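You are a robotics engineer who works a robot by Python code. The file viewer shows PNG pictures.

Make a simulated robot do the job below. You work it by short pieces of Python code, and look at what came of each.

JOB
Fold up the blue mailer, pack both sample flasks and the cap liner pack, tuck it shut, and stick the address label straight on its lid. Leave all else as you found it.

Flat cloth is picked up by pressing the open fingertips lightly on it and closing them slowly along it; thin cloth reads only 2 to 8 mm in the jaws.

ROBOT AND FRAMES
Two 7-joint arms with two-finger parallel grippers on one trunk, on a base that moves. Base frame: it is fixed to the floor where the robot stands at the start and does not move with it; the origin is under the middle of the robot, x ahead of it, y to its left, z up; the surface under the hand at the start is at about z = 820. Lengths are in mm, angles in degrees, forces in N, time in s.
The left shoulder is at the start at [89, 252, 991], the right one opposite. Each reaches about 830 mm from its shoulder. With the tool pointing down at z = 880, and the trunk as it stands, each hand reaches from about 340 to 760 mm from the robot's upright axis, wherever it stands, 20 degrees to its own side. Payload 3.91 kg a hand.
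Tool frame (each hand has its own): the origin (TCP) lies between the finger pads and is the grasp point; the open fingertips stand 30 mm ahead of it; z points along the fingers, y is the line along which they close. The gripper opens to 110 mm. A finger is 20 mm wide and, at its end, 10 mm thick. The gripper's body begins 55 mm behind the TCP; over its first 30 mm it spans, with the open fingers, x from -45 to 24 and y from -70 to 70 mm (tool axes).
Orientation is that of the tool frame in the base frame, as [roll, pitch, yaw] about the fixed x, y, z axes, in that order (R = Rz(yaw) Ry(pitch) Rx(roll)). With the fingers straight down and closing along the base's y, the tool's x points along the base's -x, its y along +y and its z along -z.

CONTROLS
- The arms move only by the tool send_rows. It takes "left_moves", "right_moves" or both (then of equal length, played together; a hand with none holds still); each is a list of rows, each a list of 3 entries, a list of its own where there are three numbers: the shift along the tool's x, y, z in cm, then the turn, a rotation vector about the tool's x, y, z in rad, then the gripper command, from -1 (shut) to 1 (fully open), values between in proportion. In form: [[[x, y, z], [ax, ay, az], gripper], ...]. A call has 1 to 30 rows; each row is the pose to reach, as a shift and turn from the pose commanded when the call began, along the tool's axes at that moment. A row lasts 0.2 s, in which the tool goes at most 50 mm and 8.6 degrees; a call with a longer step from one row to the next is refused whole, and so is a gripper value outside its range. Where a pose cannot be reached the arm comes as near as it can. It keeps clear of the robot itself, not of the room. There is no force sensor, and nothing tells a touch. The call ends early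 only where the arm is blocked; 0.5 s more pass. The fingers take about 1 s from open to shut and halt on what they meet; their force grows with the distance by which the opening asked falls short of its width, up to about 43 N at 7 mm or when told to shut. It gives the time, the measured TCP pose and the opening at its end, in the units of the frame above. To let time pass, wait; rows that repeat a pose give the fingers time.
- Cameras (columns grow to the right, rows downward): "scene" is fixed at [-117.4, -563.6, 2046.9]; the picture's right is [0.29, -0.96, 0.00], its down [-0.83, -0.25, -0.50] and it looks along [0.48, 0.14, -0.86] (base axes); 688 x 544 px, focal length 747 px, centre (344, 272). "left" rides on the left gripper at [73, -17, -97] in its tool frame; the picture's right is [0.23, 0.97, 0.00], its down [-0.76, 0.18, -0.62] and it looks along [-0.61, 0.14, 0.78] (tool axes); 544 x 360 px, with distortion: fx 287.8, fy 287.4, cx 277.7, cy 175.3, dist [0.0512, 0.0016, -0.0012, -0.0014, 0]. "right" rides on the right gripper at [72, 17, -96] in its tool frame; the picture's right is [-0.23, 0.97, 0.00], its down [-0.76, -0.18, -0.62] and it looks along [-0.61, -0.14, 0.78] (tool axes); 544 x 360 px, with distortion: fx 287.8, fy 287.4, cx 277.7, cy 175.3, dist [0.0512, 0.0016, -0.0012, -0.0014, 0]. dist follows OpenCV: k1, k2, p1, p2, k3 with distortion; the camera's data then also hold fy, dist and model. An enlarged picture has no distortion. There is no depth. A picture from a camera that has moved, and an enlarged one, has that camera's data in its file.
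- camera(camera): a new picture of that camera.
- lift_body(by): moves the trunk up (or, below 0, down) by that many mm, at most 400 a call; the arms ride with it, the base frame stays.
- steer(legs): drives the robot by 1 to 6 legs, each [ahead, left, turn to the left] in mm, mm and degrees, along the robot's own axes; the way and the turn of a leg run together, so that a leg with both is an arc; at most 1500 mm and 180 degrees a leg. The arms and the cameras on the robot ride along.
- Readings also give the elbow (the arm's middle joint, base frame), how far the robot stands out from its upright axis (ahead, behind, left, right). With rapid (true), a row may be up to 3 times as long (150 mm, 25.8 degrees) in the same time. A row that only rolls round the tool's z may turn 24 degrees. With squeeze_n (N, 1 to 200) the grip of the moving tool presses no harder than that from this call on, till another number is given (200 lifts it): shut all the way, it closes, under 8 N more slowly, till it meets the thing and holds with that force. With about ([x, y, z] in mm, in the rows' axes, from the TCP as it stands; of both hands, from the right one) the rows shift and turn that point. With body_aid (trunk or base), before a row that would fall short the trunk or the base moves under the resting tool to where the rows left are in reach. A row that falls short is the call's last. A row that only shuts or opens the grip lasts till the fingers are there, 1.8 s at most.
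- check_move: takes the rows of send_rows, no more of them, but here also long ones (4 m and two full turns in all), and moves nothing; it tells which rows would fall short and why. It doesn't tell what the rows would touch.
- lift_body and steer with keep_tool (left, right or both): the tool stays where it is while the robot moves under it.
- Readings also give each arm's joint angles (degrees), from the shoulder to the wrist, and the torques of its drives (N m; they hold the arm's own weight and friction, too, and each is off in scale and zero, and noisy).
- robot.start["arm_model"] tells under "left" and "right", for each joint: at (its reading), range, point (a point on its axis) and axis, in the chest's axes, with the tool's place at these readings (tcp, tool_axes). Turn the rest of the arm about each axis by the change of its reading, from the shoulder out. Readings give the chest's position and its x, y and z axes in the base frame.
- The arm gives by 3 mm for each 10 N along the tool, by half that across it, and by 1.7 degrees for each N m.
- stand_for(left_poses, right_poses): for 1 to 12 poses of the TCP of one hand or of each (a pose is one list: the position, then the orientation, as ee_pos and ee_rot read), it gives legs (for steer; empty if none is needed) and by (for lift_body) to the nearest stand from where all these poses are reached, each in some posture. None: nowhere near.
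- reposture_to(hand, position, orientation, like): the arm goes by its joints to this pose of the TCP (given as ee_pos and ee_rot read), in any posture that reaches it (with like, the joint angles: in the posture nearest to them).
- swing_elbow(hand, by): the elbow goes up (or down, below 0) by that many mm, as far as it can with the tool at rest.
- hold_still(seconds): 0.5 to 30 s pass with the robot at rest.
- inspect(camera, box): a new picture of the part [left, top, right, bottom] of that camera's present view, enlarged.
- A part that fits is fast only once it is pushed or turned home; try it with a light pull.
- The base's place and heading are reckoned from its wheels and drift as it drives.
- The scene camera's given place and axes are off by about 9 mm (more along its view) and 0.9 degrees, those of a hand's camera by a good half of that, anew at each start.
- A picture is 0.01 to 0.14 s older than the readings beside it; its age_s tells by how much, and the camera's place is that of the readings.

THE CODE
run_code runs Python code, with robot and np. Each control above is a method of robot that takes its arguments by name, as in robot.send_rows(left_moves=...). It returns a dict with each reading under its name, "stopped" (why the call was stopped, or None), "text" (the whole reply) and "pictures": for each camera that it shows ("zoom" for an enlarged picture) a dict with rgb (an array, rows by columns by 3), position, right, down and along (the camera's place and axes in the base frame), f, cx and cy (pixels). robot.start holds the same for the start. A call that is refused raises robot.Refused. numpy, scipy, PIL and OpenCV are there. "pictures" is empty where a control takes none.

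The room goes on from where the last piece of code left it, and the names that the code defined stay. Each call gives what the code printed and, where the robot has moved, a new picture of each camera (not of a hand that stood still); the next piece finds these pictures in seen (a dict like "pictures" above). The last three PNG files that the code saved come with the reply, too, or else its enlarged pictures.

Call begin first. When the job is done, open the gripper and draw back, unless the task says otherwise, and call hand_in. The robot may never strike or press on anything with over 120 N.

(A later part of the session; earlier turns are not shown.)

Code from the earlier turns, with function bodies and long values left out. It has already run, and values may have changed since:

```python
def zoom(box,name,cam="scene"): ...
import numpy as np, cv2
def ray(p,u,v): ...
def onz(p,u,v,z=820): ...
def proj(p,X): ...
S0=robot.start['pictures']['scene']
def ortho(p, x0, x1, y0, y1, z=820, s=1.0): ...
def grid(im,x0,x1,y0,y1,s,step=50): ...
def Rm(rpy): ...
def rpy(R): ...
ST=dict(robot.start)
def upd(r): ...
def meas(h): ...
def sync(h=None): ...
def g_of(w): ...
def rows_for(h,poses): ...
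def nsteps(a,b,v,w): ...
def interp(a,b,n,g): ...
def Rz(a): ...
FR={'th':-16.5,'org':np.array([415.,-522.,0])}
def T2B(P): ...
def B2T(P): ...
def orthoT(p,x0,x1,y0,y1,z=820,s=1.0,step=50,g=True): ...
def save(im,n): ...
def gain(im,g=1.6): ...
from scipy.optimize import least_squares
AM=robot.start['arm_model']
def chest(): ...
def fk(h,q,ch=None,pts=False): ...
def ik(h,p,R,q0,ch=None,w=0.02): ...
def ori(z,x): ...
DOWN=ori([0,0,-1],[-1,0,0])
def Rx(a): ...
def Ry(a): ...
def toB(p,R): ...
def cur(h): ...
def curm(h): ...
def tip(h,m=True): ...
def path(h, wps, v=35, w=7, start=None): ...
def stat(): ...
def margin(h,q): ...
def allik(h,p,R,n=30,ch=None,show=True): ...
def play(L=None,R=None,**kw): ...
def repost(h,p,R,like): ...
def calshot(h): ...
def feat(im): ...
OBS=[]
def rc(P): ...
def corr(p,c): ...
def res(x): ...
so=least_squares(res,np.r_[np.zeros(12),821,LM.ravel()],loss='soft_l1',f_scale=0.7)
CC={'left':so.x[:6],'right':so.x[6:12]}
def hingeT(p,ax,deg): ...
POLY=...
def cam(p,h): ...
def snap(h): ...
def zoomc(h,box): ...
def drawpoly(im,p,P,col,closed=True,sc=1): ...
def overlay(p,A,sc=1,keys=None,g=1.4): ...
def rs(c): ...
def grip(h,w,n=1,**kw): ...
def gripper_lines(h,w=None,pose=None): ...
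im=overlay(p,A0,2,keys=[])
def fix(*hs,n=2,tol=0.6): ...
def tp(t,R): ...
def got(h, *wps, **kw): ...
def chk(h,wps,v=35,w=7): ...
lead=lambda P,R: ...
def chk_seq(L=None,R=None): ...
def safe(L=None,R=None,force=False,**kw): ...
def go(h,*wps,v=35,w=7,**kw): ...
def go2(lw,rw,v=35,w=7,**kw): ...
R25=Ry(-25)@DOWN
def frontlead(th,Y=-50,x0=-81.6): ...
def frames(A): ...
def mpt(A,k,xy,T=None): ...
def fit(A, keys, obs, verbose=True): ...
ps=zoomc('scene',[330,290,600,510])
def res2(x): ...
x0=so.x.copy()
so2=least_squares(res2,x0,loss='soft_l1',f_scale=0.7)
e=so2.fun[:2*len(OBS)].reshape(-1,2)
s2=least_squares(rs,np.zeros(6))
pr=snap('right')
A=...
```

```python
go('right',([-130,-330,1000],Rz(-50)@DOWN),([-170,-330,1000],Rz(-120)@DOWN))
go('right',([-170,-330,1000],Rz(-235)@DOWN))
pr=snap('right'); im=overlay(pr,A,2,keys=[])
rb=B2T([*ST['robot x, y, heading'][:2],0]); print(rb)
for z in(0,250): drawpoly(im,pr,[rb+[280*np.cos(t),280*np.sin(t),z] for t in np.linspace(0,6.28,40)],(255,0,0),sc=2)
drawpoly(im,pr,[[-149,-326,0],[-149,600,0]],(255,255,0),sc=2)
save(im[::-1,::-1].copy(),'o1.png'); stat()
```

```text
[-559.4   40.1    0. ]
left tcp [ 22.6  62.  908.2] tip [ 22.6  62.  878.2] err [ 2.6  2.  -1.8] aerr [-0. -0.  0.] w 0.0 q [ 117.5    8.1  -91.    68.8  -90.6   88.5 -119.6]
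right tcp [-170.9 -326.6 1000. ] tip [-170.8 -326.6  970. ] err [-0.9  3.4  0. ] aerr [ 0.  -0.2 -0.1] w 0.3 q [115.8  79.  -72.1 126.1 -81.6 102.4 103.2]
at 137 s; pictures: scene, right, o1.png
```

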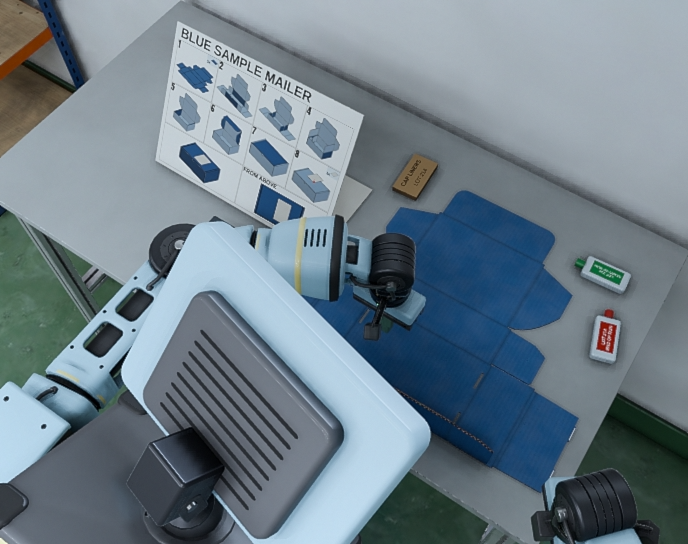

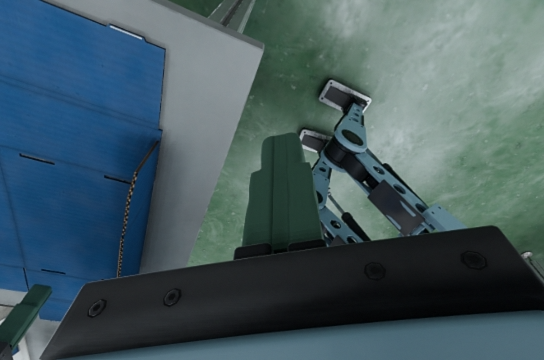

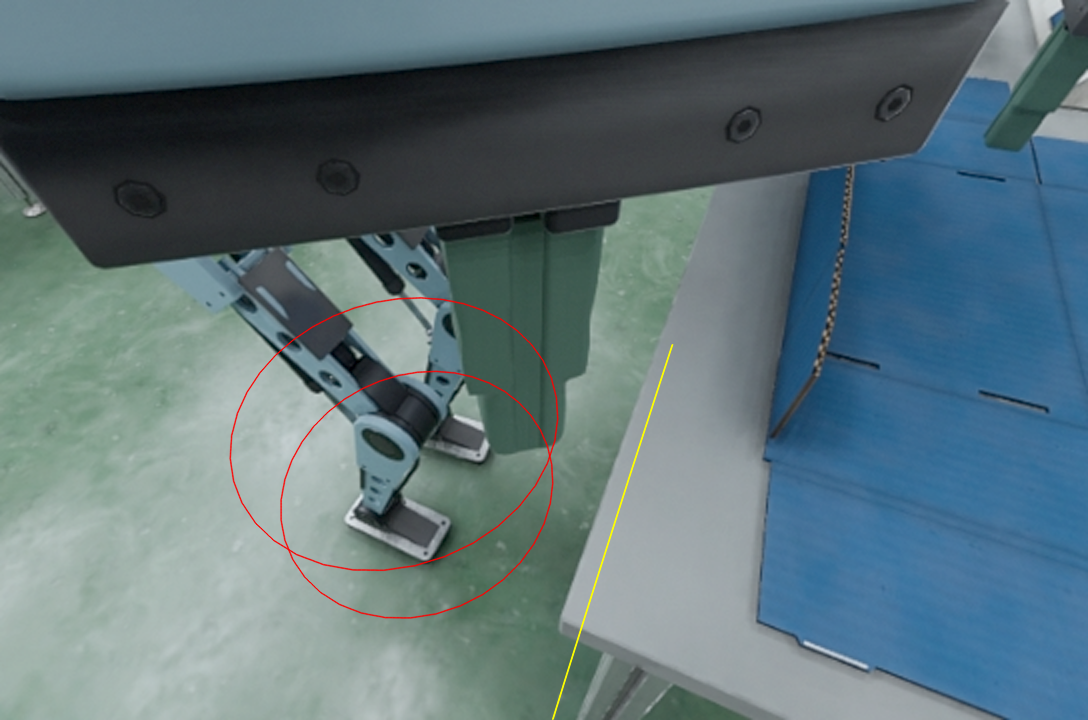

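```python
go('right',([-60,-330,990],Rz(-150)@DOWN)); go('right',([40,-300,990],Rz(-90)@DOWN))
go('left',([20,62,960],DOWN),([-20,130,960],DOWN))
r=robot.steer(legs=[[130,-10,0]],keep_tool='both'); upd(r); sync(); print(r['stopped'])
r=robot.lift_body(by=-70,keep_tool='both'); upd(r); sync(); print(r['text']); stat()
def fkj(h,q,ch):
    m=AM[h]; R=np.eye(3); t=np.zeros(3); P=[]; Z=[]
    for i in range(7):
        ax=np.array(m['axis'][i]); ax=ax/np.linalg.norm(ax); p=np.array(m['point'][i])
        P.append(R@p+t); Z.append(R@ax)
        Ri=cv2.Rodrigues(ax*np.radians(q[i]-m['at'][i]))[0]
        t=R@(p-Ri@p)+t; R=R@Ri
    c,C=ch; pos=C@(R@np.array(m['tcp'])+t)+c; RR=C@R@np.array(m['tool_axes']).T
    P=np.array(P)@C.T+c; Z=np.array(Z)@C.T
    return pos,RR,np.vstack([np.cross(Z,pos-P).T,200*Z.T]),P
def track(h,seq,q,ch=None,every=1,show=True):
    ch=ch or chest(); lo,hi=np.array(AM[h]['range'],float).T; q=np.array(q,float); out=[]
    for k,(p,R,*_) in enumerate(seq):
        for it in range(12):
            a,B,J,P=fkj(h,q,ch); e=np.r_[p-a,200*cv2.Rodrigues(R@B.T)[0].ravel()]
            Jp=J.T@np.linalg.inv(J@J.T+25*np.eye(6))
            g=np.exp(-(q-lo)/15)-np.exp(-(hi-q)/15)
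            dq=Jp@e+(np.eye(7)-Jp@J)@g*(0.15 if it<8 else 0)
            q=np.clip(q+np.degrees(np.clip(dq,-.3,.3)),lo,hi)
        a,B,J,P=fkj(h,q,ch); e=np.linalg.norm(np.r_[p-a,200*cv2.Rodrigues(R@B.T)[0].ravel()])
        out.append((q.copy(),e,B2T(P[3])))
        if show and (k%every==0 or k==len(seq)-1): print(k,'e%.0f m%.0f'%(e,margin(h,q)),np.round(q),'elbow',np.round(B2T(P[3])))
    return out
def flip(q):
    q=np.array(q,float); q[4]+=180 if q[4]<0 else -180; q[5]*=-1; q[6]+=180 if q[6]<0 else -180; return q
def backpose(th,r_,gam,dl=0,Y=-105,off=10,hx=84.6):
    g=np.radians(gam); R0=ori([0,np.cos(g),-np.sin(g)],[0,np.sin(g),np.cos(g)])
    R=Ry(-th)@Rz(dl)@R0
    c=np.array([hx,Y,823.0])+Ry(-th)@np.array([r_,0,-3.0])   # contact point on the underside
    return tp(c-off*R[:,0],R),R
wps=[(tp([245,-200,822],Rz(-90)@DOWN),Rz(-90)@DOWN),backpose(8,160,45,0,-150),backpose(15,155,25),backpose(40,120,0),backpose(70,100,-20,10),backpose(90,70,-20,15),backpose(138,70,-20,15)]
s=path('right',wps); print(len(s))
track('right',s,ST['right_joint angles'],every=4); print(); track('right',s,flip(ST['right_joint angles']),every=4);
```

```text
None
time: 148.8
left_ee_pos: [415.7, -374.6, 954.9]
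left_ee_rot: [180.0, 0.0, 163.5]
left_grip_width: 0.0
left_joint angles: [130.9, 31.1, -80.2, 119.2, -77.3, 98.6, -90.6]
left_joint torques: [14.04, -1.03, 8.64, -1.39, -0.27, -0.03, 0.05]
left_elbow: [468.9, -75.7, 1091.9]
right_ee_pos: [349.7, -799.9, 993.2]
right_ee_rot: [179.8, -0.1, 73.6]
right_grip_width: 0.3
right_joint angles: [124.2, 61.9, -67.0, 110.8, -80.6, 111.9, -39.0]
right_joint torques: [12.92, -0.77, 7.74, -0.14, -0.19, -0.06, 0.02]
right_elbow: [98.7, -934.8, 1064.3]
trunk travel left (down, up): [-308.0, 206.0]
robot x, y, heading: [-3.1, -353.5, -16.4]
stands out: [518.0, 314.0, 464.0, 607.0]
chest position: [57.8, -368.2, 1057.7]
chest axes: [[0.8041, -0.2342, -0.5464], [0.2797, 0.9601, 0.0], [0.5246, -0.1528, 0.8375]]
left tcp [-17.7 131.6 954.9] tip [-17.7 131.6 924.9] err [0. 0. 0.] aerr [0. 0. 0.] w 0.0 q [130.9  31.1 -80.2 119.2 -77.3  98.6 -90.6]
right tcp [  39.8 -295.   993.2] tip [  39.9 -294.9  963.2] err [0. 0. 0.] aerr [0. 0. 0.] w 0.3 q [124.2  61.9 -67.  110.8 -80.6 111.9 -39. ]
41
0 e0 m9 [129.  59. -77. 106. -82. 106. -41.] elbow [-150. -486. 1075.]
4 e0 m23 [131.  43. -94.  84. -84.  92. -48.] elbow [ -81. -418. 1081.]
8 e0 m32 [125.  29. -94.  59. -82.  83. -60.] elbow [ -38. -349. 1053.]
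12 e0 m42 [116.  37. -83.  63. -69.  73. -71.] elbow [ -62. -392. 1017.]
16 e0 m49 [106.  39. -71.  64. -54.  66. -86.] elbow [ -78. -403.  973.]
20 e0 m51 [  95.   40.  -60.   67.  -42.   64. -105.] elbow [ -96. -406.  931.]
24 e0 m44 [  86.   38.  -50.   68.  -33.   71. -128.] elbow [-114. -403.  895.]
28 e0 m27 [  88.   34.  -47.   63.  -35.   88. -144.] elbow [ -96. -383.  898.]
32 e0 m14 [  86.   35.  -42.   73.  -46.   92. -158.] elbow [-105. -391.  893.]
36 e0 m4 [  73.   35.  -24.   93.  -65.   90. -168.] elbow [-146. -398.  849.]
40 e35 m0 [  58.   26.   -4.  111.  -83.   96. -172.] elbow [-190. -358.  787.]

0 e0 m9 [ 129.   59.  -77.  106.   98. -106.  139.] elbow [-150. -486. 1075.]
4 e0 m23 [131.  43. -94.  84.  95. -92. 132.] elbow [ -81. -418. 1081.]
8 e0 m31 [124.  29. -93.  59.  97. -84. 120.] elbow [ -38. -349. 1051.]
12 e0 m41 [115.  37. -80.  63. 110. -74. 110.] elbow [ -63. -391. 1012.]
16 e0 m42 [103.  38. -65.  64. 122. -68.  96.] elbow [ -79. -400.  961.]
20 e0 m36 [ 89.  36. -48.  67. 128. -68.  79.] elbow [ -99. -394.  907.]
24 e0 m33 [ 78.  31. -31.  69. 131. -77.  60.] elbow [-118. -374.  859.]
28 e0 m21 [ 82.  28. -30.  64. 131. -94.  43.] elbow [ -99. -356.  869.]
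32 e0 m20 [ 84.  33. -36.  73. 130. -95.  24.] elbow [-106. -382.  882.]
36 e0 m33 [ 78.  43. -37.  93. 124. -82.   7.] elbow [-146. -428.  883.]
40 e0 m33 [ 69.  51. -32. 111. 116. -69. -10.] elbow [-195. -464.  881.]
at 149 s; pictures: scene, right, left
```

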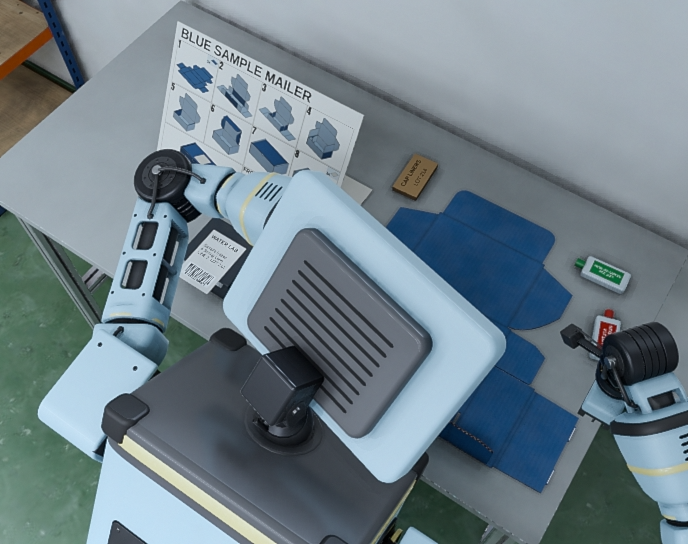

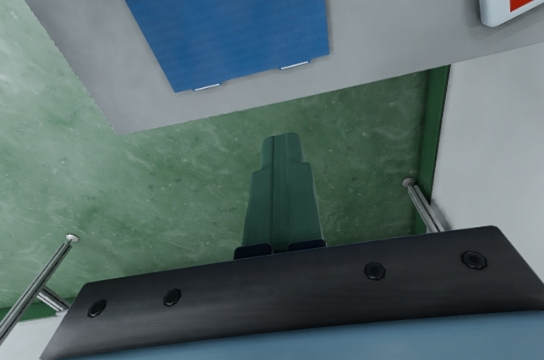

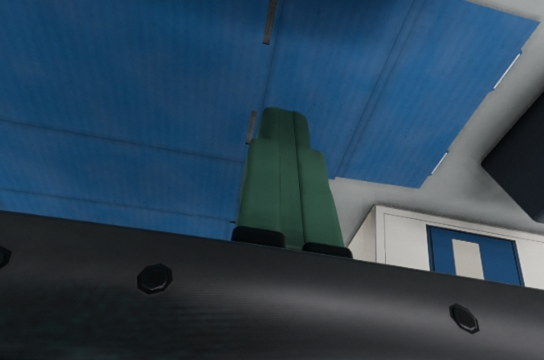

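```python
def boxpts(x,y,z,d=5):
    ax=[np.linspace(a,b,max(2,int(np.ceil((b-a)/d))+1)) for a,b in(x,y,z)]
    G=np.stack(np.meshgrid(*ax,indexing='ij'),-1); m=np.zeros(G.shape[:3],bool); m[[0,-1]]=1; m[:,[0,-1]]=1; m[:,:,[0,-1]]=1
    return G[m]
def sph(c,r,n=500):
    i=np.arange(n)+.5; ph=np.arccos(1-2*i/n); t=np.pi*(1+5**.5)*i
    return np.array(c)+r*np.c_[np.cos(t)*np.sin(ph),np.sin(t)*np.sin(ph),np.cos(ph)]
_gp={}
def gparts(h,w):
    k=(h,round(w))
    if k not in _gp:
        P={}
        for s,n in((1,'f+'),(-1,'f-')):
            f=np.vstack([boxpts((-10,10),(w/2,w/2+10),(6,30),2.5),boxpts((-10,10),(w/2,w/2+14),(-45,6),3.5),boxpts((-12,12),(w/2,w/2+17),(-55,-45),4)]); P[n]=f*[1,s,1]
        P['body']=np.vstack([boxpts((-24,24),(-70,70),(-115,-55)),boxpts((-45,-24),(-30,30),(-115,-65))])
        sy=17 if h=='right' else -17
        P['cam']=np.vstack([boxpts((58,100),(sy-21,sy+21),(-125,-82)),boxpts((24,70),(sy/2-10,sy/2+10),(-140,-120))])
        P['wrist']=np.vstack([sph((0,0,-135),42),sph((0,0,-190),56,900)])
        _gp[k]=P
    return _gp[k]
def polydist(Q,poly):
    poly=np.array(poly,float); a=poly; b=np.roll(poly,-1,0); d=b-a
    q=Q[:,None,:2]-a; t=np.clip((q*d).sum(2)/(d*d).sum(1),0,1); dd=np.linalg.norm(q-t[...,None]*d,axis=2).min(1)
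    y=Q[:,None,1]; cr=((a[:,1]>y)!=(b[:,1]>y))&(Q[:,None,0]<a[:,0]+(y-a[:,1])*d[:,0]/np.where(d[:,1]==0,1e-9,d[:,1]))
    dd[cr.sum(1)%2==1]=0
    return np.hypot(dd,Q[:,2])-1.5
OBST={}   # name: (centre, R, half sizes)
def clear(h,p,R,w,A,lim=12,skip=()):
    T=frames(A); out={}
    for n,P in gparts(h,w).items():
        W=P@R.T+p
        on=(W[:,0]>-152)&(W[:,1]>-330)
        if on.any(): out[n+':table']=W[on,2].min()-820.5
        for k,poly in POLY.items():
            if k in skip: continue
            Q=(W-T[k][:3,3])@T[k][:3,:3]; Q=Q[np.abs(Q[:,2])<lim+2]
            if len(Q): out[n+':'+k]=polydist(Q,poly).min()
        for k,(c,Ro,hs) in OBST.items():
            if k in skip: continue
            Q=np.abs((W-c)@Ro)-hs; out[n+':'+k]=(np.linalg.norm(np.maximum(Q,0),axis=1)+np.minimum(Q.max(1),0)).min()
    return {k:round(float(v)) for k,v in out.items() if v<lim}
from scipy.spatial import cKDTree
def clear2(pl,wl,pr_,wr):
    L=np.vstack(list(gparts('left',wl).values()))@pl[1].T+pl[0]; R=np.vstack(list(gparts('right',wr).values()))@pr_[1].T+pr_[0]
    return round(float(cKDTree(L[::2]).query(R[::2])[0].min()))
def rayT(p,u,v,sc=1):
    o,d=ray(p,(u+.5)/sc-.5,(v+.5)/sc-.5); return B2T(o),Rz(FR['th']).T@d
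def hitT(p,u,v,ax=2,val=820.5,sc=1):
    o,d=rayT(p,u,v,sc); return o+d*(val-o[ax])/d[ax]
def tri(*obs):
    M=np.zeros((3,3)); b=np.zeros(3); rs_=[rayT(*o) for o in obs]
    for o,d in rs_: N=np.eye(3)-np.outer(d,d); M+=N; b+=N@o
    X=np.linalg.solve(M,b); return X,max(np.linalg.norm(np.cross(X-o,d)) for o,d in rs_)
Sc=cam(S0,'scene')
for n,(u,v) in dict(cardBR=(319,254),cardBL=(156,160),foot=(372,190)).items(): print(n,hitT(Sc,u,v))
yb=hitT(Sc,319,254)[1]; print('card top',hitT(Sc,365,113,1,yb))
go('right',([60,-200,990],Rz(-20)@DOWN))
pl=snap('left'); pr=snap('right')
save(overlay(pl,A,2),'o1.png'); save(overlay(pr,A,2),'o2.png')
```

```text
cardBR [108.8 266.7 820.5]
cardBL [109.6 685.  820.5]
foot [295.4 263.8 820.5]
card top [ 264.2  266.7 1077.6]
at 151 s; pictures: scene, right, o1.png, o2.png
```

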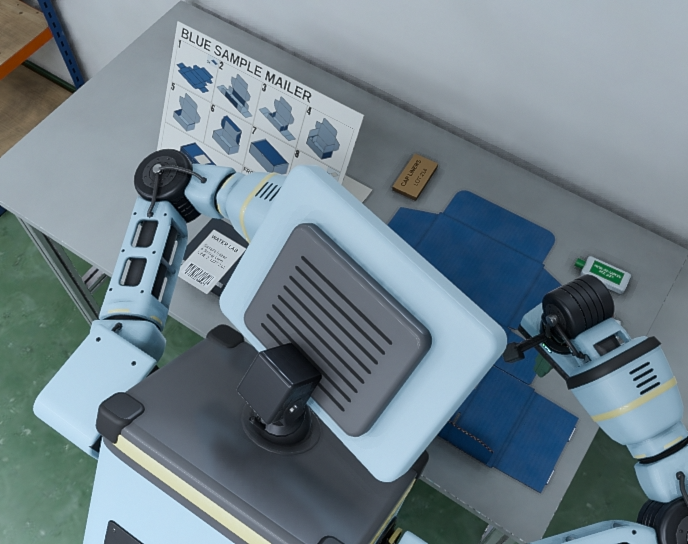

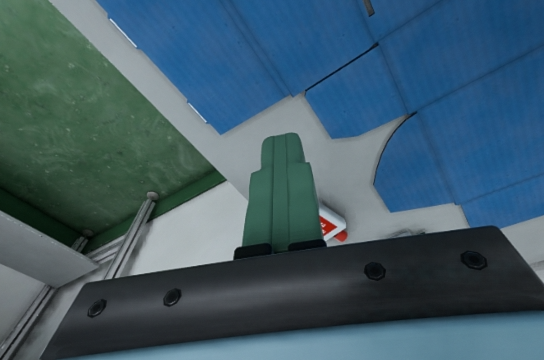

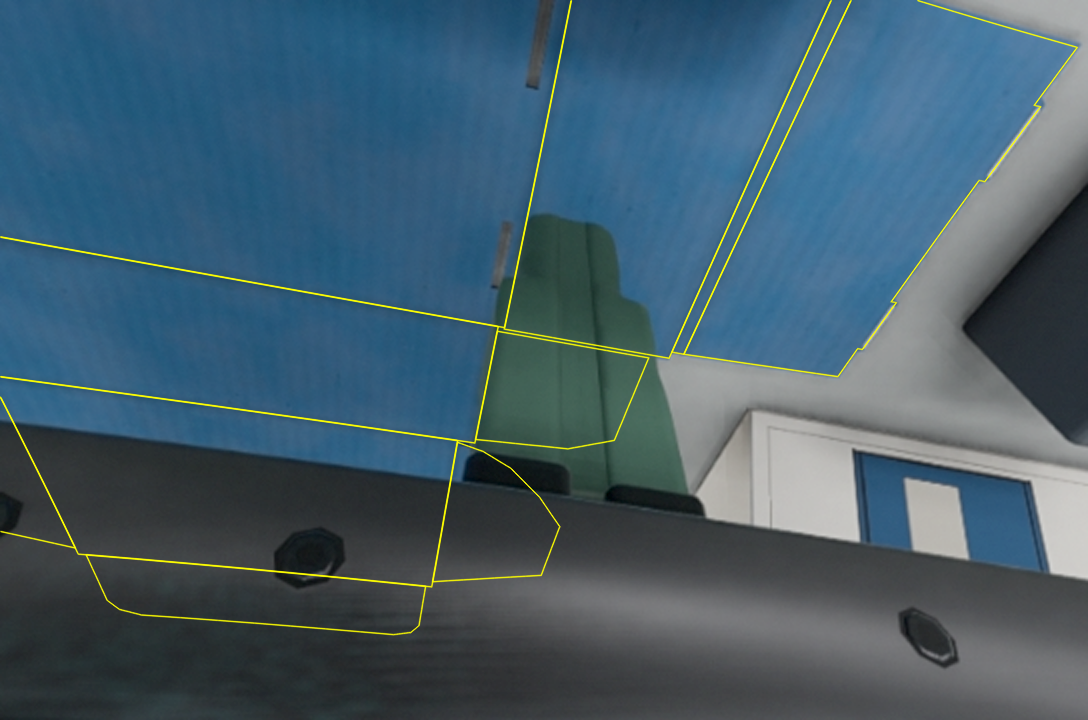

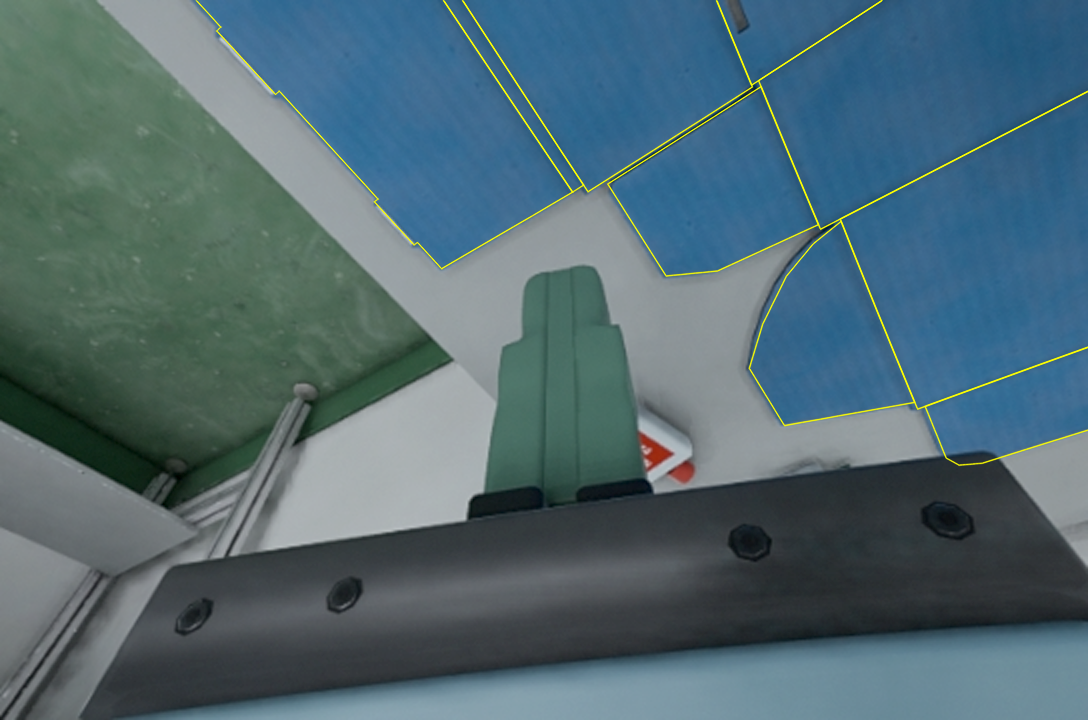

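```python
OBST['card']=(np.array([186.5,476,949.]),Ry(31.1),np.array([3,210,151.]))
OBST['disp']=(np.array([-10,405,860.]),np.eye(3),np.array([65,70,42.]))
OBST['red']=(np.array([245,-268,835.]),Rz(14),np.array([55,24,15.]))
OBST['green']=(np.array([362,-208,835.]),Rz(0),np.array([24,55,15.]))
def box_pose(A): return np.array([A['x'],A['y'],0]),Rz(A['yaw'])
def BX(P,A_=None): 
    o,R=box_pose(A_ or A); return o+R@np.array(P,float)
def BR(R,A_=None): return Rz((A_ or A)['yaw'])@R
def press(h,P,R,w,depth=7,ztop=823.5):
    got(h,([P[0],P[1],ztop+8],R,w)); sync(h); got(h,([P[0],P[1],ztop+4],R,w),v=5); sync(h)
    got(h,([P[0],P[1],ztop-depth],R,w),v=4)
got('left',([-35,30,925],DOWN,110))
press('left',BX([-40,25,0]),DOWN,110,8)
RV=BR(Rz(-90)@DOWN)
P=BX([258,-187-10-5,0])
got('right',([P[0],P[1],900],RV))
press('right',P,RV,0,1.5,820.5); stat()
pr=snap('right'); save(overlay(pr,A,2),'o1.png')
```

```text
left tcp [-36.2  26.3 851.9] tip [-36.3  26.3 821.9] err [1.2 0.4 6.4] aerr [-0.   0.2  0.2] w 109.8 q [120.1  13.  -90.8 112.1 -92.4  89.7 -81.1]
right tcp [ 264.2 -196.5  850.9] tip [ 264.1 -196.4  820.9] err [0.5 0.6 1.9] aerr [ 0.2  0.2 -0.1] w 0.3 q [119.4  20.7 -87.1  46.4 -93.   89.4 -64.8]
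at 160 s; pictures: scene, right, left, o1.png
```

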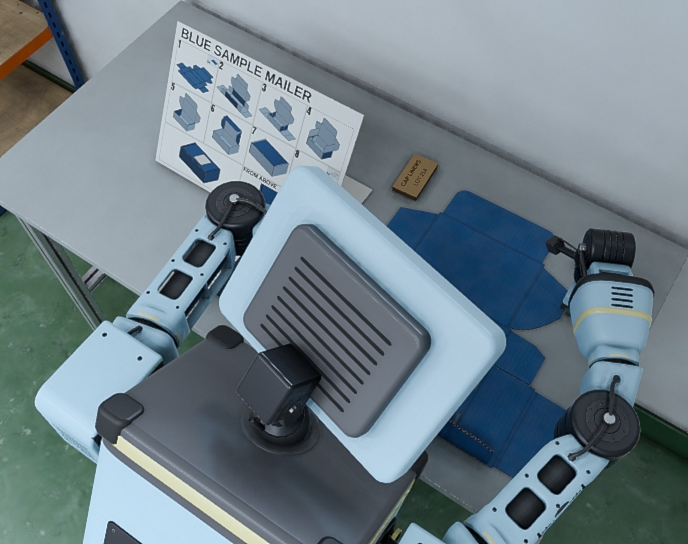

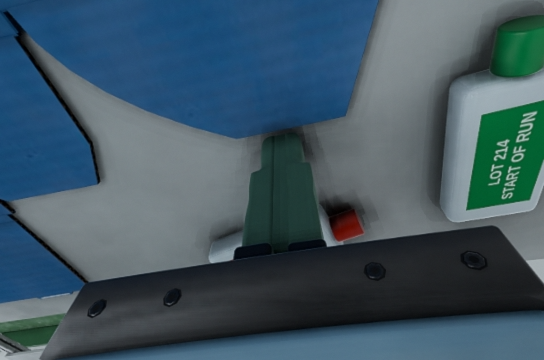

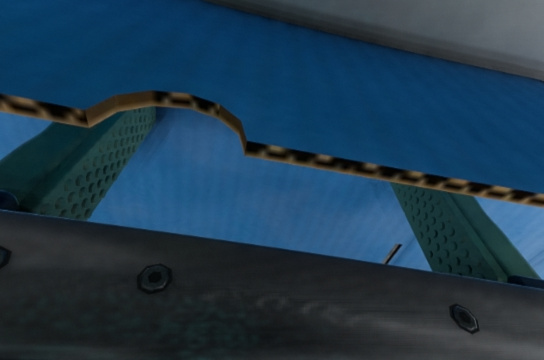

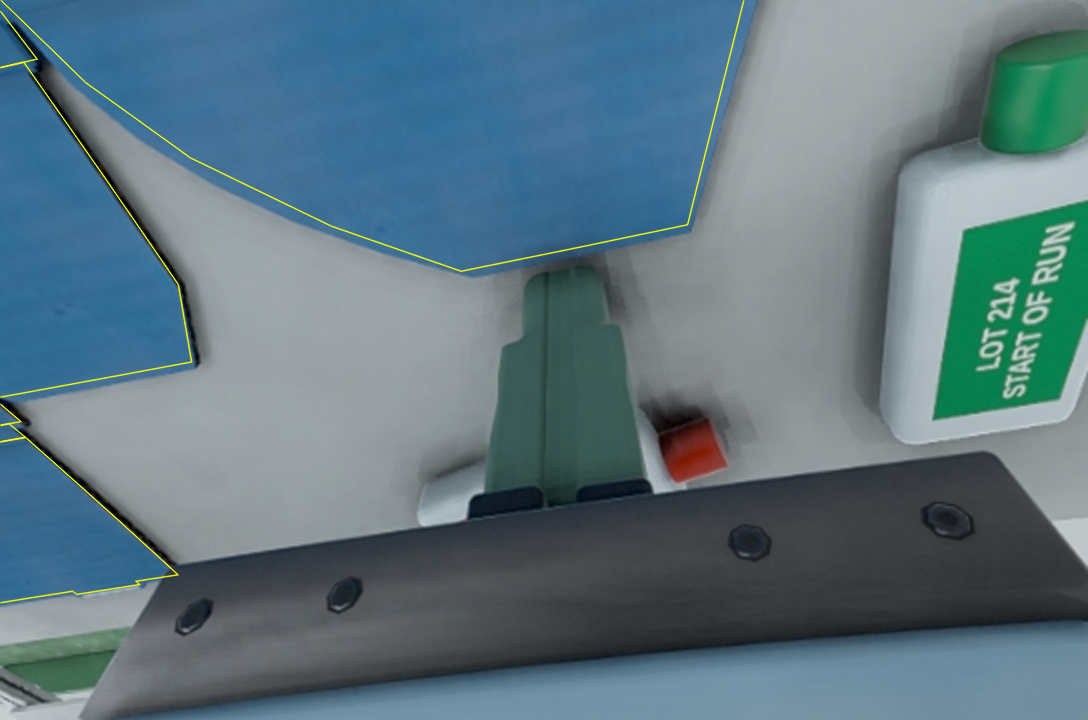

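```python
print(np.array(ST['right_joint torques']))
for z in(818,817,818.5):
    got('right',([P[0],P[1],z],RV),v=4); print(z,tip('right'),np.array(ST['right_joint torques']))
for dy in(3,6,9):
    got('right',([P[0],P[1]+dy,818.5],RV),v=3); print(dy,tip('right'),np.array(ST['right_joint torques']),tip('left'))
p1=snap('right')
got('right',([P[0],P[1]+10,827],RV),([P[0],P[1]+12.5,836],RV),v=3); print(tip('right'))
p2=snap('right')
save(overlay(p1,A,1.5),'o1.png'); save(overlay(p2,A,1.5),'o2.png')
```

```text
[22.9  0.2  6.   1.4 -0.1  0.   0. ]
818 [ 264.  -196.8  820.8] [20.9  0.2  5.6  1.1 -0.1 -0.1  0. ]
817 [ 264.  -196.7  820.8] [20.1 -0.3  5.3  0.5 -0.3 -0.7 -0.1]
818.5 [ 264.  -196.8  820.8] [21.8 -0.6  5.7  1.1  0.2 -0.1  0. ]
3 [ 263.4 -194.8  819.7] [20.6 -1.2  6.2  0.7  0.1 -0.   0. ] [-36.2  26.3 821.9]
6 [ 264.4 -192.4  819.6] [22.7 -1.8  6.2  1.4  0.3 -0.4  0.1] [-36.2  26.3 821.9]
9 [ 264.2 -192.5  820.1] [22.2 -3.6  6.4  2.4  0.9 -0.2  0. ] [-36.3  26.2 821.9]
[ 264.1 -184.7  838.6]
at 165 s; pictures: scene, right, o1.png, o2.png
```

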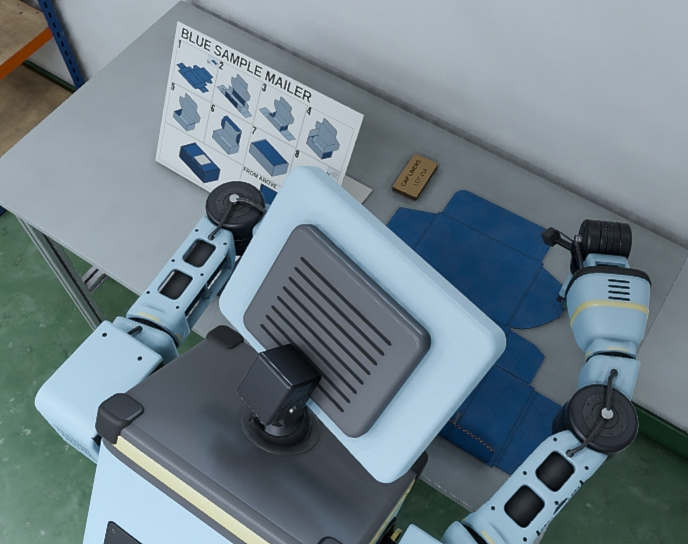

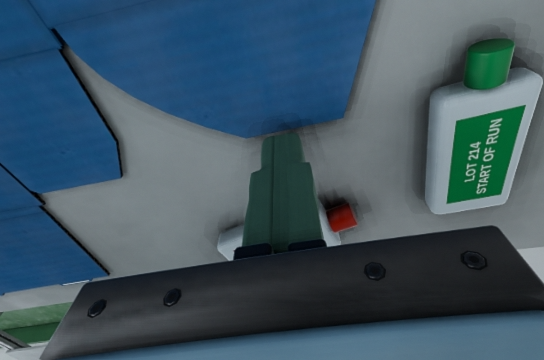

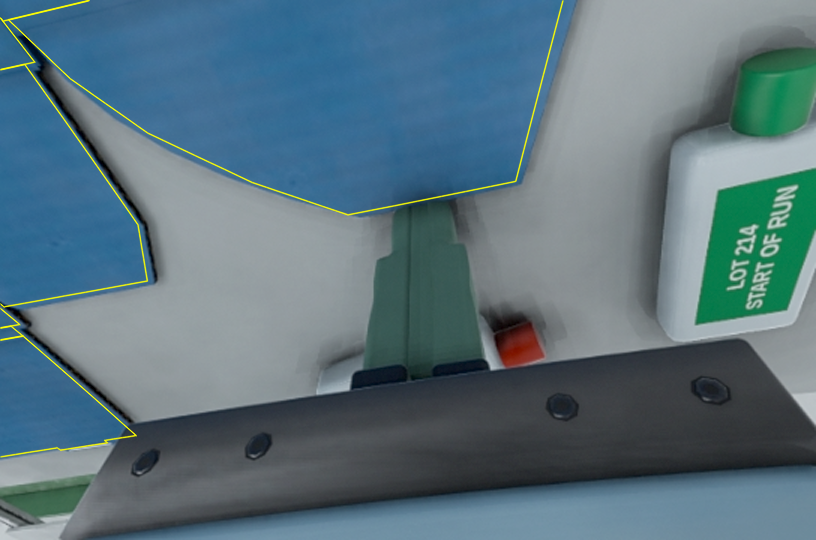

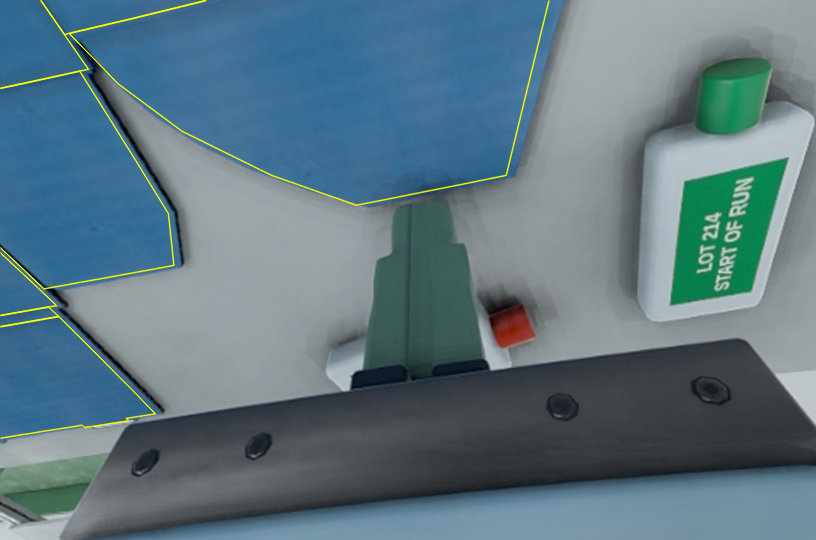

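```python
def at(P,R,loc): return np.array(P,float)-R@np.array(loc,float)
got('right',([258,-180,880],RV),([250,-130,880],BR(Rx(3.5)@DOWN),110))
RP=BR(Rx(3.5)@DOWN); PADR=(0,-55,30)
E=BX([262,-187,0]); print(E)
go('right',(at([E[0],E[1]-5,829],RP,PADR),RP)); sync('right')
go('right',(at([E[0],E[1]-5,825],RP,PADR),RP),v=5); sync('right')
go('right',(at([E[0],E[1]-5,819.5],RP,PADR),RP),v=3)
def pt(h,loc): p,R=curm(h); return p+R@np.array(loc,float)
print(pt('right',PADR),np.array(ST['right_joint torques']))
for dy in(-2,1,4):
    go('right',(at([E[0],E[1]+dy,819.5],RP,PADR),RP),v=3); print(dy,pt('right',PADR),np.array(ST['right_joint torques']))
p1=snap('right')
for z,dy in((823,4),(826,4.3),(829,4.6),(833,5.2)):
    go('right',(at([E[0],E[1]+dy,z],RP,PADR),RP),v=2); print(z,pt('right',PADR),np.array(ST['right_joint torques']))
p2=snap('right')
save(overlay(p1,A,1.5),'o1.png'); save(overlay(p2,A,1.5),'o2.png')
```

```text
[ 267.5 -182.     0. ]
[ 267.1 -188.   820.5] [23.4  0.5  5.3  1.  -0.1  0.1  0.1]
-2 [ 267.9 -184.   820.5] [23.2 -0.3  5.6  0.5  0.  -0.   0.1]
1 [ 268.5 -181.4  820.9] [23.2 -0.9  5.6  0.9  0.1 -0.1  0. ]
4 [ 268.4 -181.   820.9] [23.5 -2.3  6.1  1.4  0.5 -0.5 -0.1]
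823 [ 267.7 -180.6  823.2] [23.6 -1.4  6.6  2.4  0.7 -0.   0. ]
826 [ 267.5 -180.5  826.1] [23.2 -2.4  6.4  2.4  1.   0.1  0.2]
829 [ 266.9 -179.8  829.1] [23.2 -2.8  6.9  2.5  1.   0.1  0.1]
833 [ 267.8 -179.   833.5] [23.9 -2.2  6.7  1.6  0.6 -0.1  0.1]
at 175 s; pictures: scene, right, o1.png, o2.png
```

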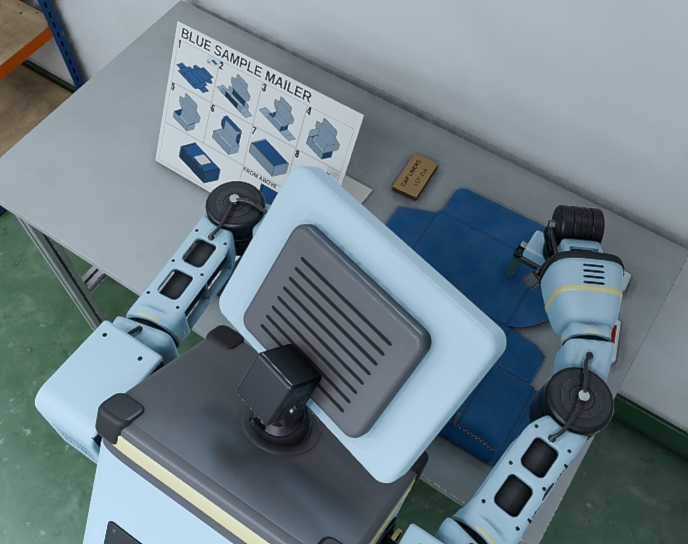

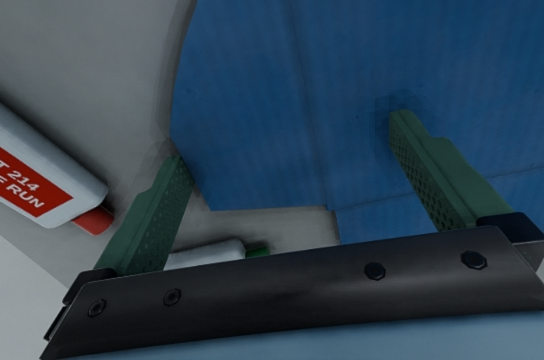

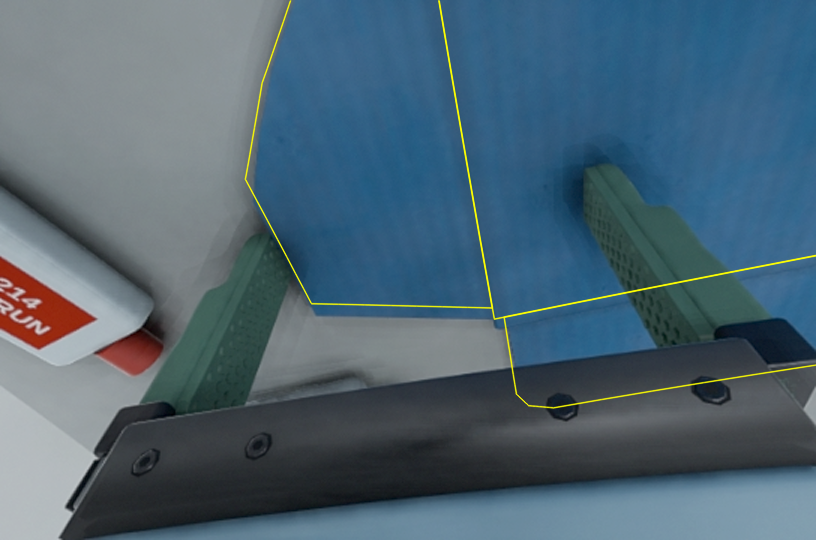

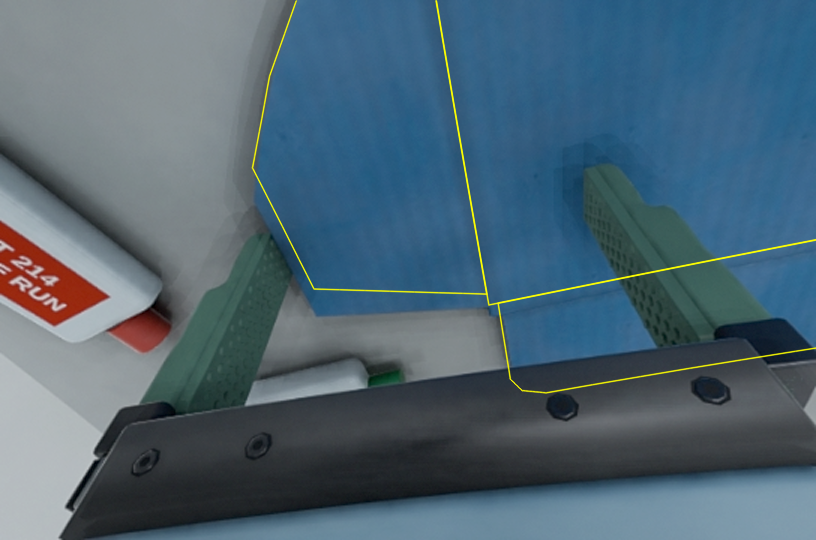

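```python
def scoop(P,tilt,w=110): R=BR(Rx(tilt)@DOWN); return (at(P,R,(0,-w/2,30)),R,w)
wps=[scoop([E[0],E[1]+dy,z],t) for z,dy,t in((837,6.0,8),(841,7.0,14),(845,8.4,20),(849,10.2,27),(852,11.8,34),(854,13,42))]
go('right',*wps,v=7,w=3); print(pt('right',PADR),np.array(ST['right_joint torques']))
p2=snap('right'); B=dict(A); B.update(x=7,Dr=27); save(overlay(p2,B,1.5),'o1.png')
```

```text
[ 266.4 -171.   855. ] [22.9 -1.4  6.4  3.4  1.2 -0.3  0. ]
at 178 s; pictures: scene, right, o1.png
```

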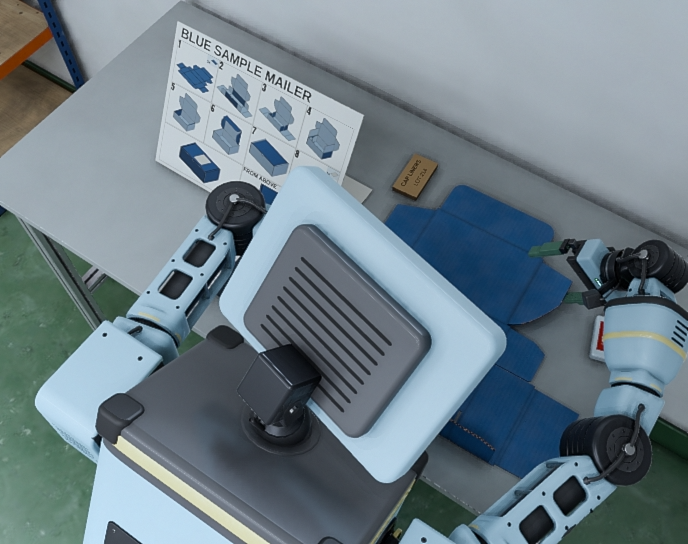

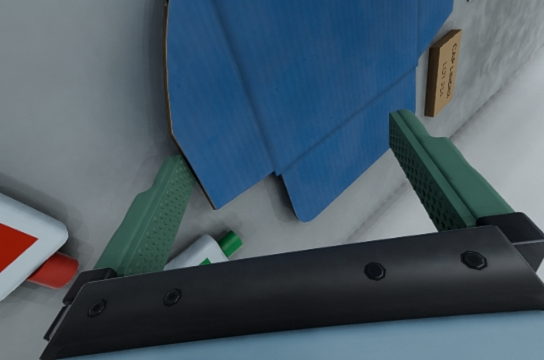

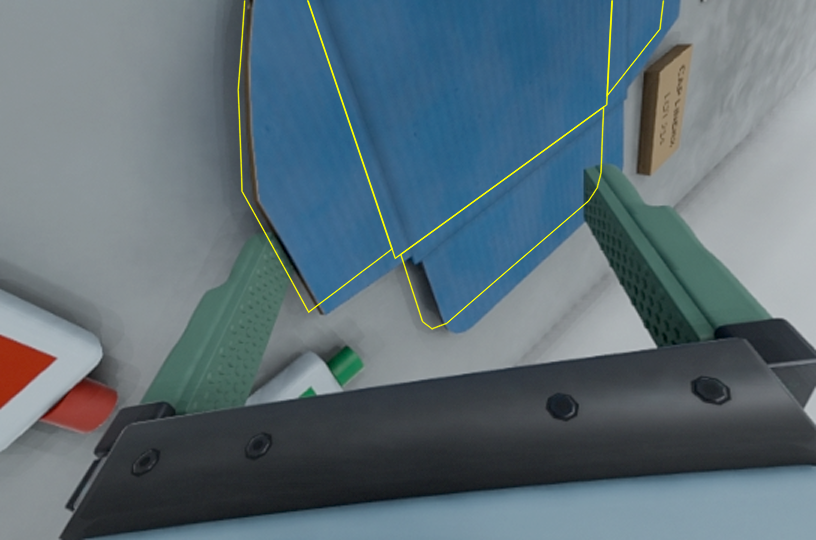

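```python
A['x']=6;A['yaw']=1.8
wps=[scoop(P,t) for P,t in(([266,-168,855],55),([262,-152,851],60),([255,-132,852],64),([246,-110,858],68))]
for w_ in wps: print(clear('right',w_[0],w_[1],110,A,20,skip=('Dr',)))
go('right',*wps,v=8,w=4); print(pt('right',PADR),np.array(ST['right_joint torques'])); stat()
p2=snap('right'); B=dict(A); B.update(B=10,L=5,Dr=20); save(overlay(p2,B,1.5),'o1.png')
save(overlay(zoomc('scene',[380,140,688,520]),B,1.3),'o2.png')
```

```text
{}
{}
{}
{}
[ 247.  -111.4  860.7] [22.3  0.1  6.8  5.1  1.5 -0.   0.1]
left tcp [-36.2  26.  851.9] tip [-36.3  26.  821.9] err [1.1 0.  6.4] aerr [-0.   0.2  1. ] w 109.4 q [120.   13.  -90.8 112.1 -92.4  89.7 -80.2]
right tcp [ 247.  -118.4  923. ] tip [246.2 -90.7 911.7] err [ 0.8 -1.2  2.8] aerr [-0.2 -0.2 -0.1] w 110.1 q [ 101.9   27.1  -52.6   49.4  -55.9   81.3 -168.2]
at 181 s; pictures: scene, right, o1.png, o2.png
```

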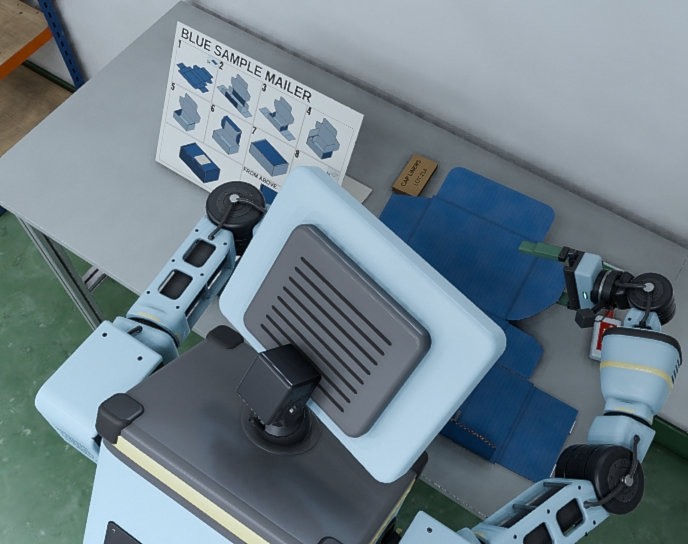

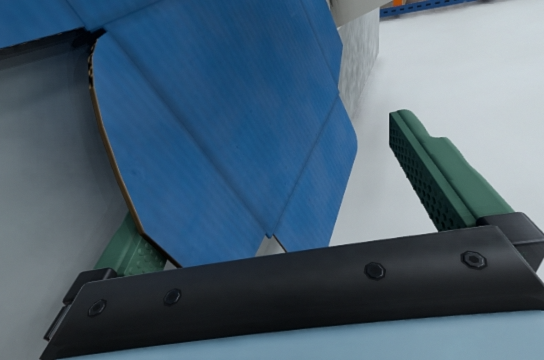

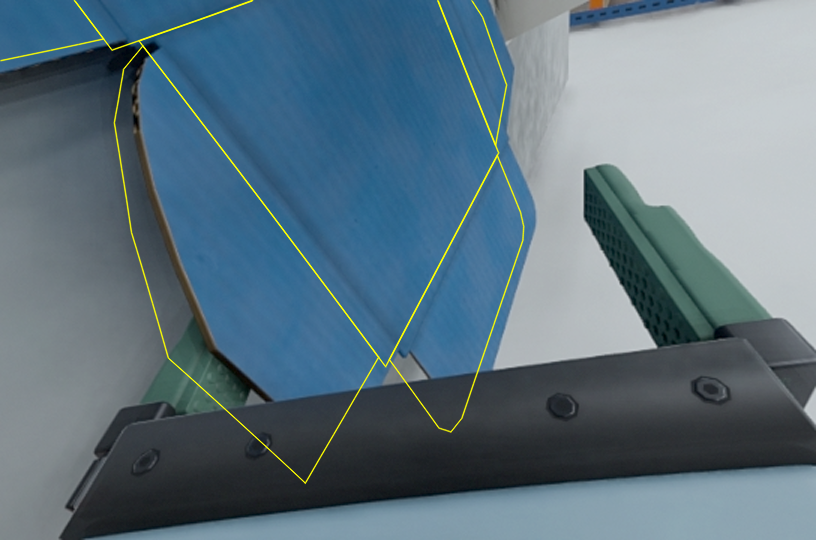

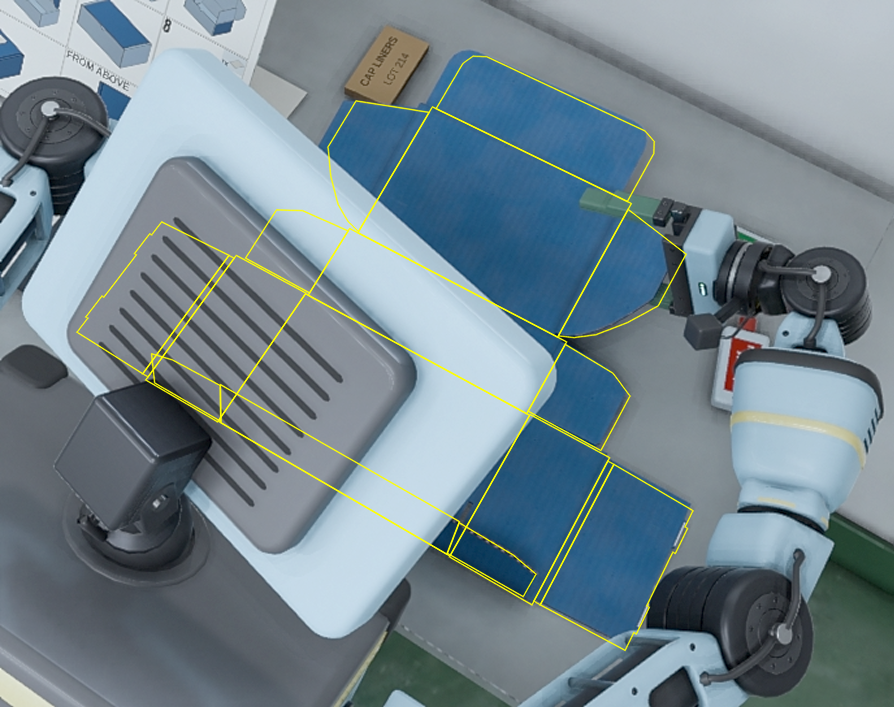

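```python
wps=[scoop(P,t) for P,t in(([255,-132,850],62),([262,-150,843],50),([264,-168,834],30),([264,-182,830],15),([264,-190,830],8))]
for w_ in wps: print(clear('right',w_[0],w_[1],110,A,20,skip=('Dr','L')))
go('right',*wps,v=10,w=5)
got('right',([230,-135,900],DOWN))
got('right',([200,-150,920],Rz(-90)@DOWN),w=8); got('right',([230,-135,920],Rz(-178)@DOWN),w=8)
stat()
pr=snap('right'); save(overlay(pr,A,2),'o1.png'); ps=zoomc('scene',[380,140,688,520]); save(overlay(ps,A,1.3),'o2.png')
```

```text
{}
{'f-:table': 15}
{'f-:table': 8}
{'f-:table': 7}
{'f-:table': 8}
left tcp [-36.1  25.9 851.9] tip [-36.2  25.9 821.9] err [ 1.2 -0.1  6.4] aerr [-0.   0.2  0.9] w 109.4 q [120.3  13.  -90.5 112.1 -92.1  89.9 -80.2]
right tcp [ 227.9 -135.2  950.3] tip [ 227.9 -135.   920.3] err [-2.1 -0.2  0.3] aerr [ 0.4  0.  -0.2] w 109.4 q [127.6  20.4 -83.5  58.9 -89.8  99.3  37.2]
at 191 s; pictures: scene, right, o1.png, o2.png
```

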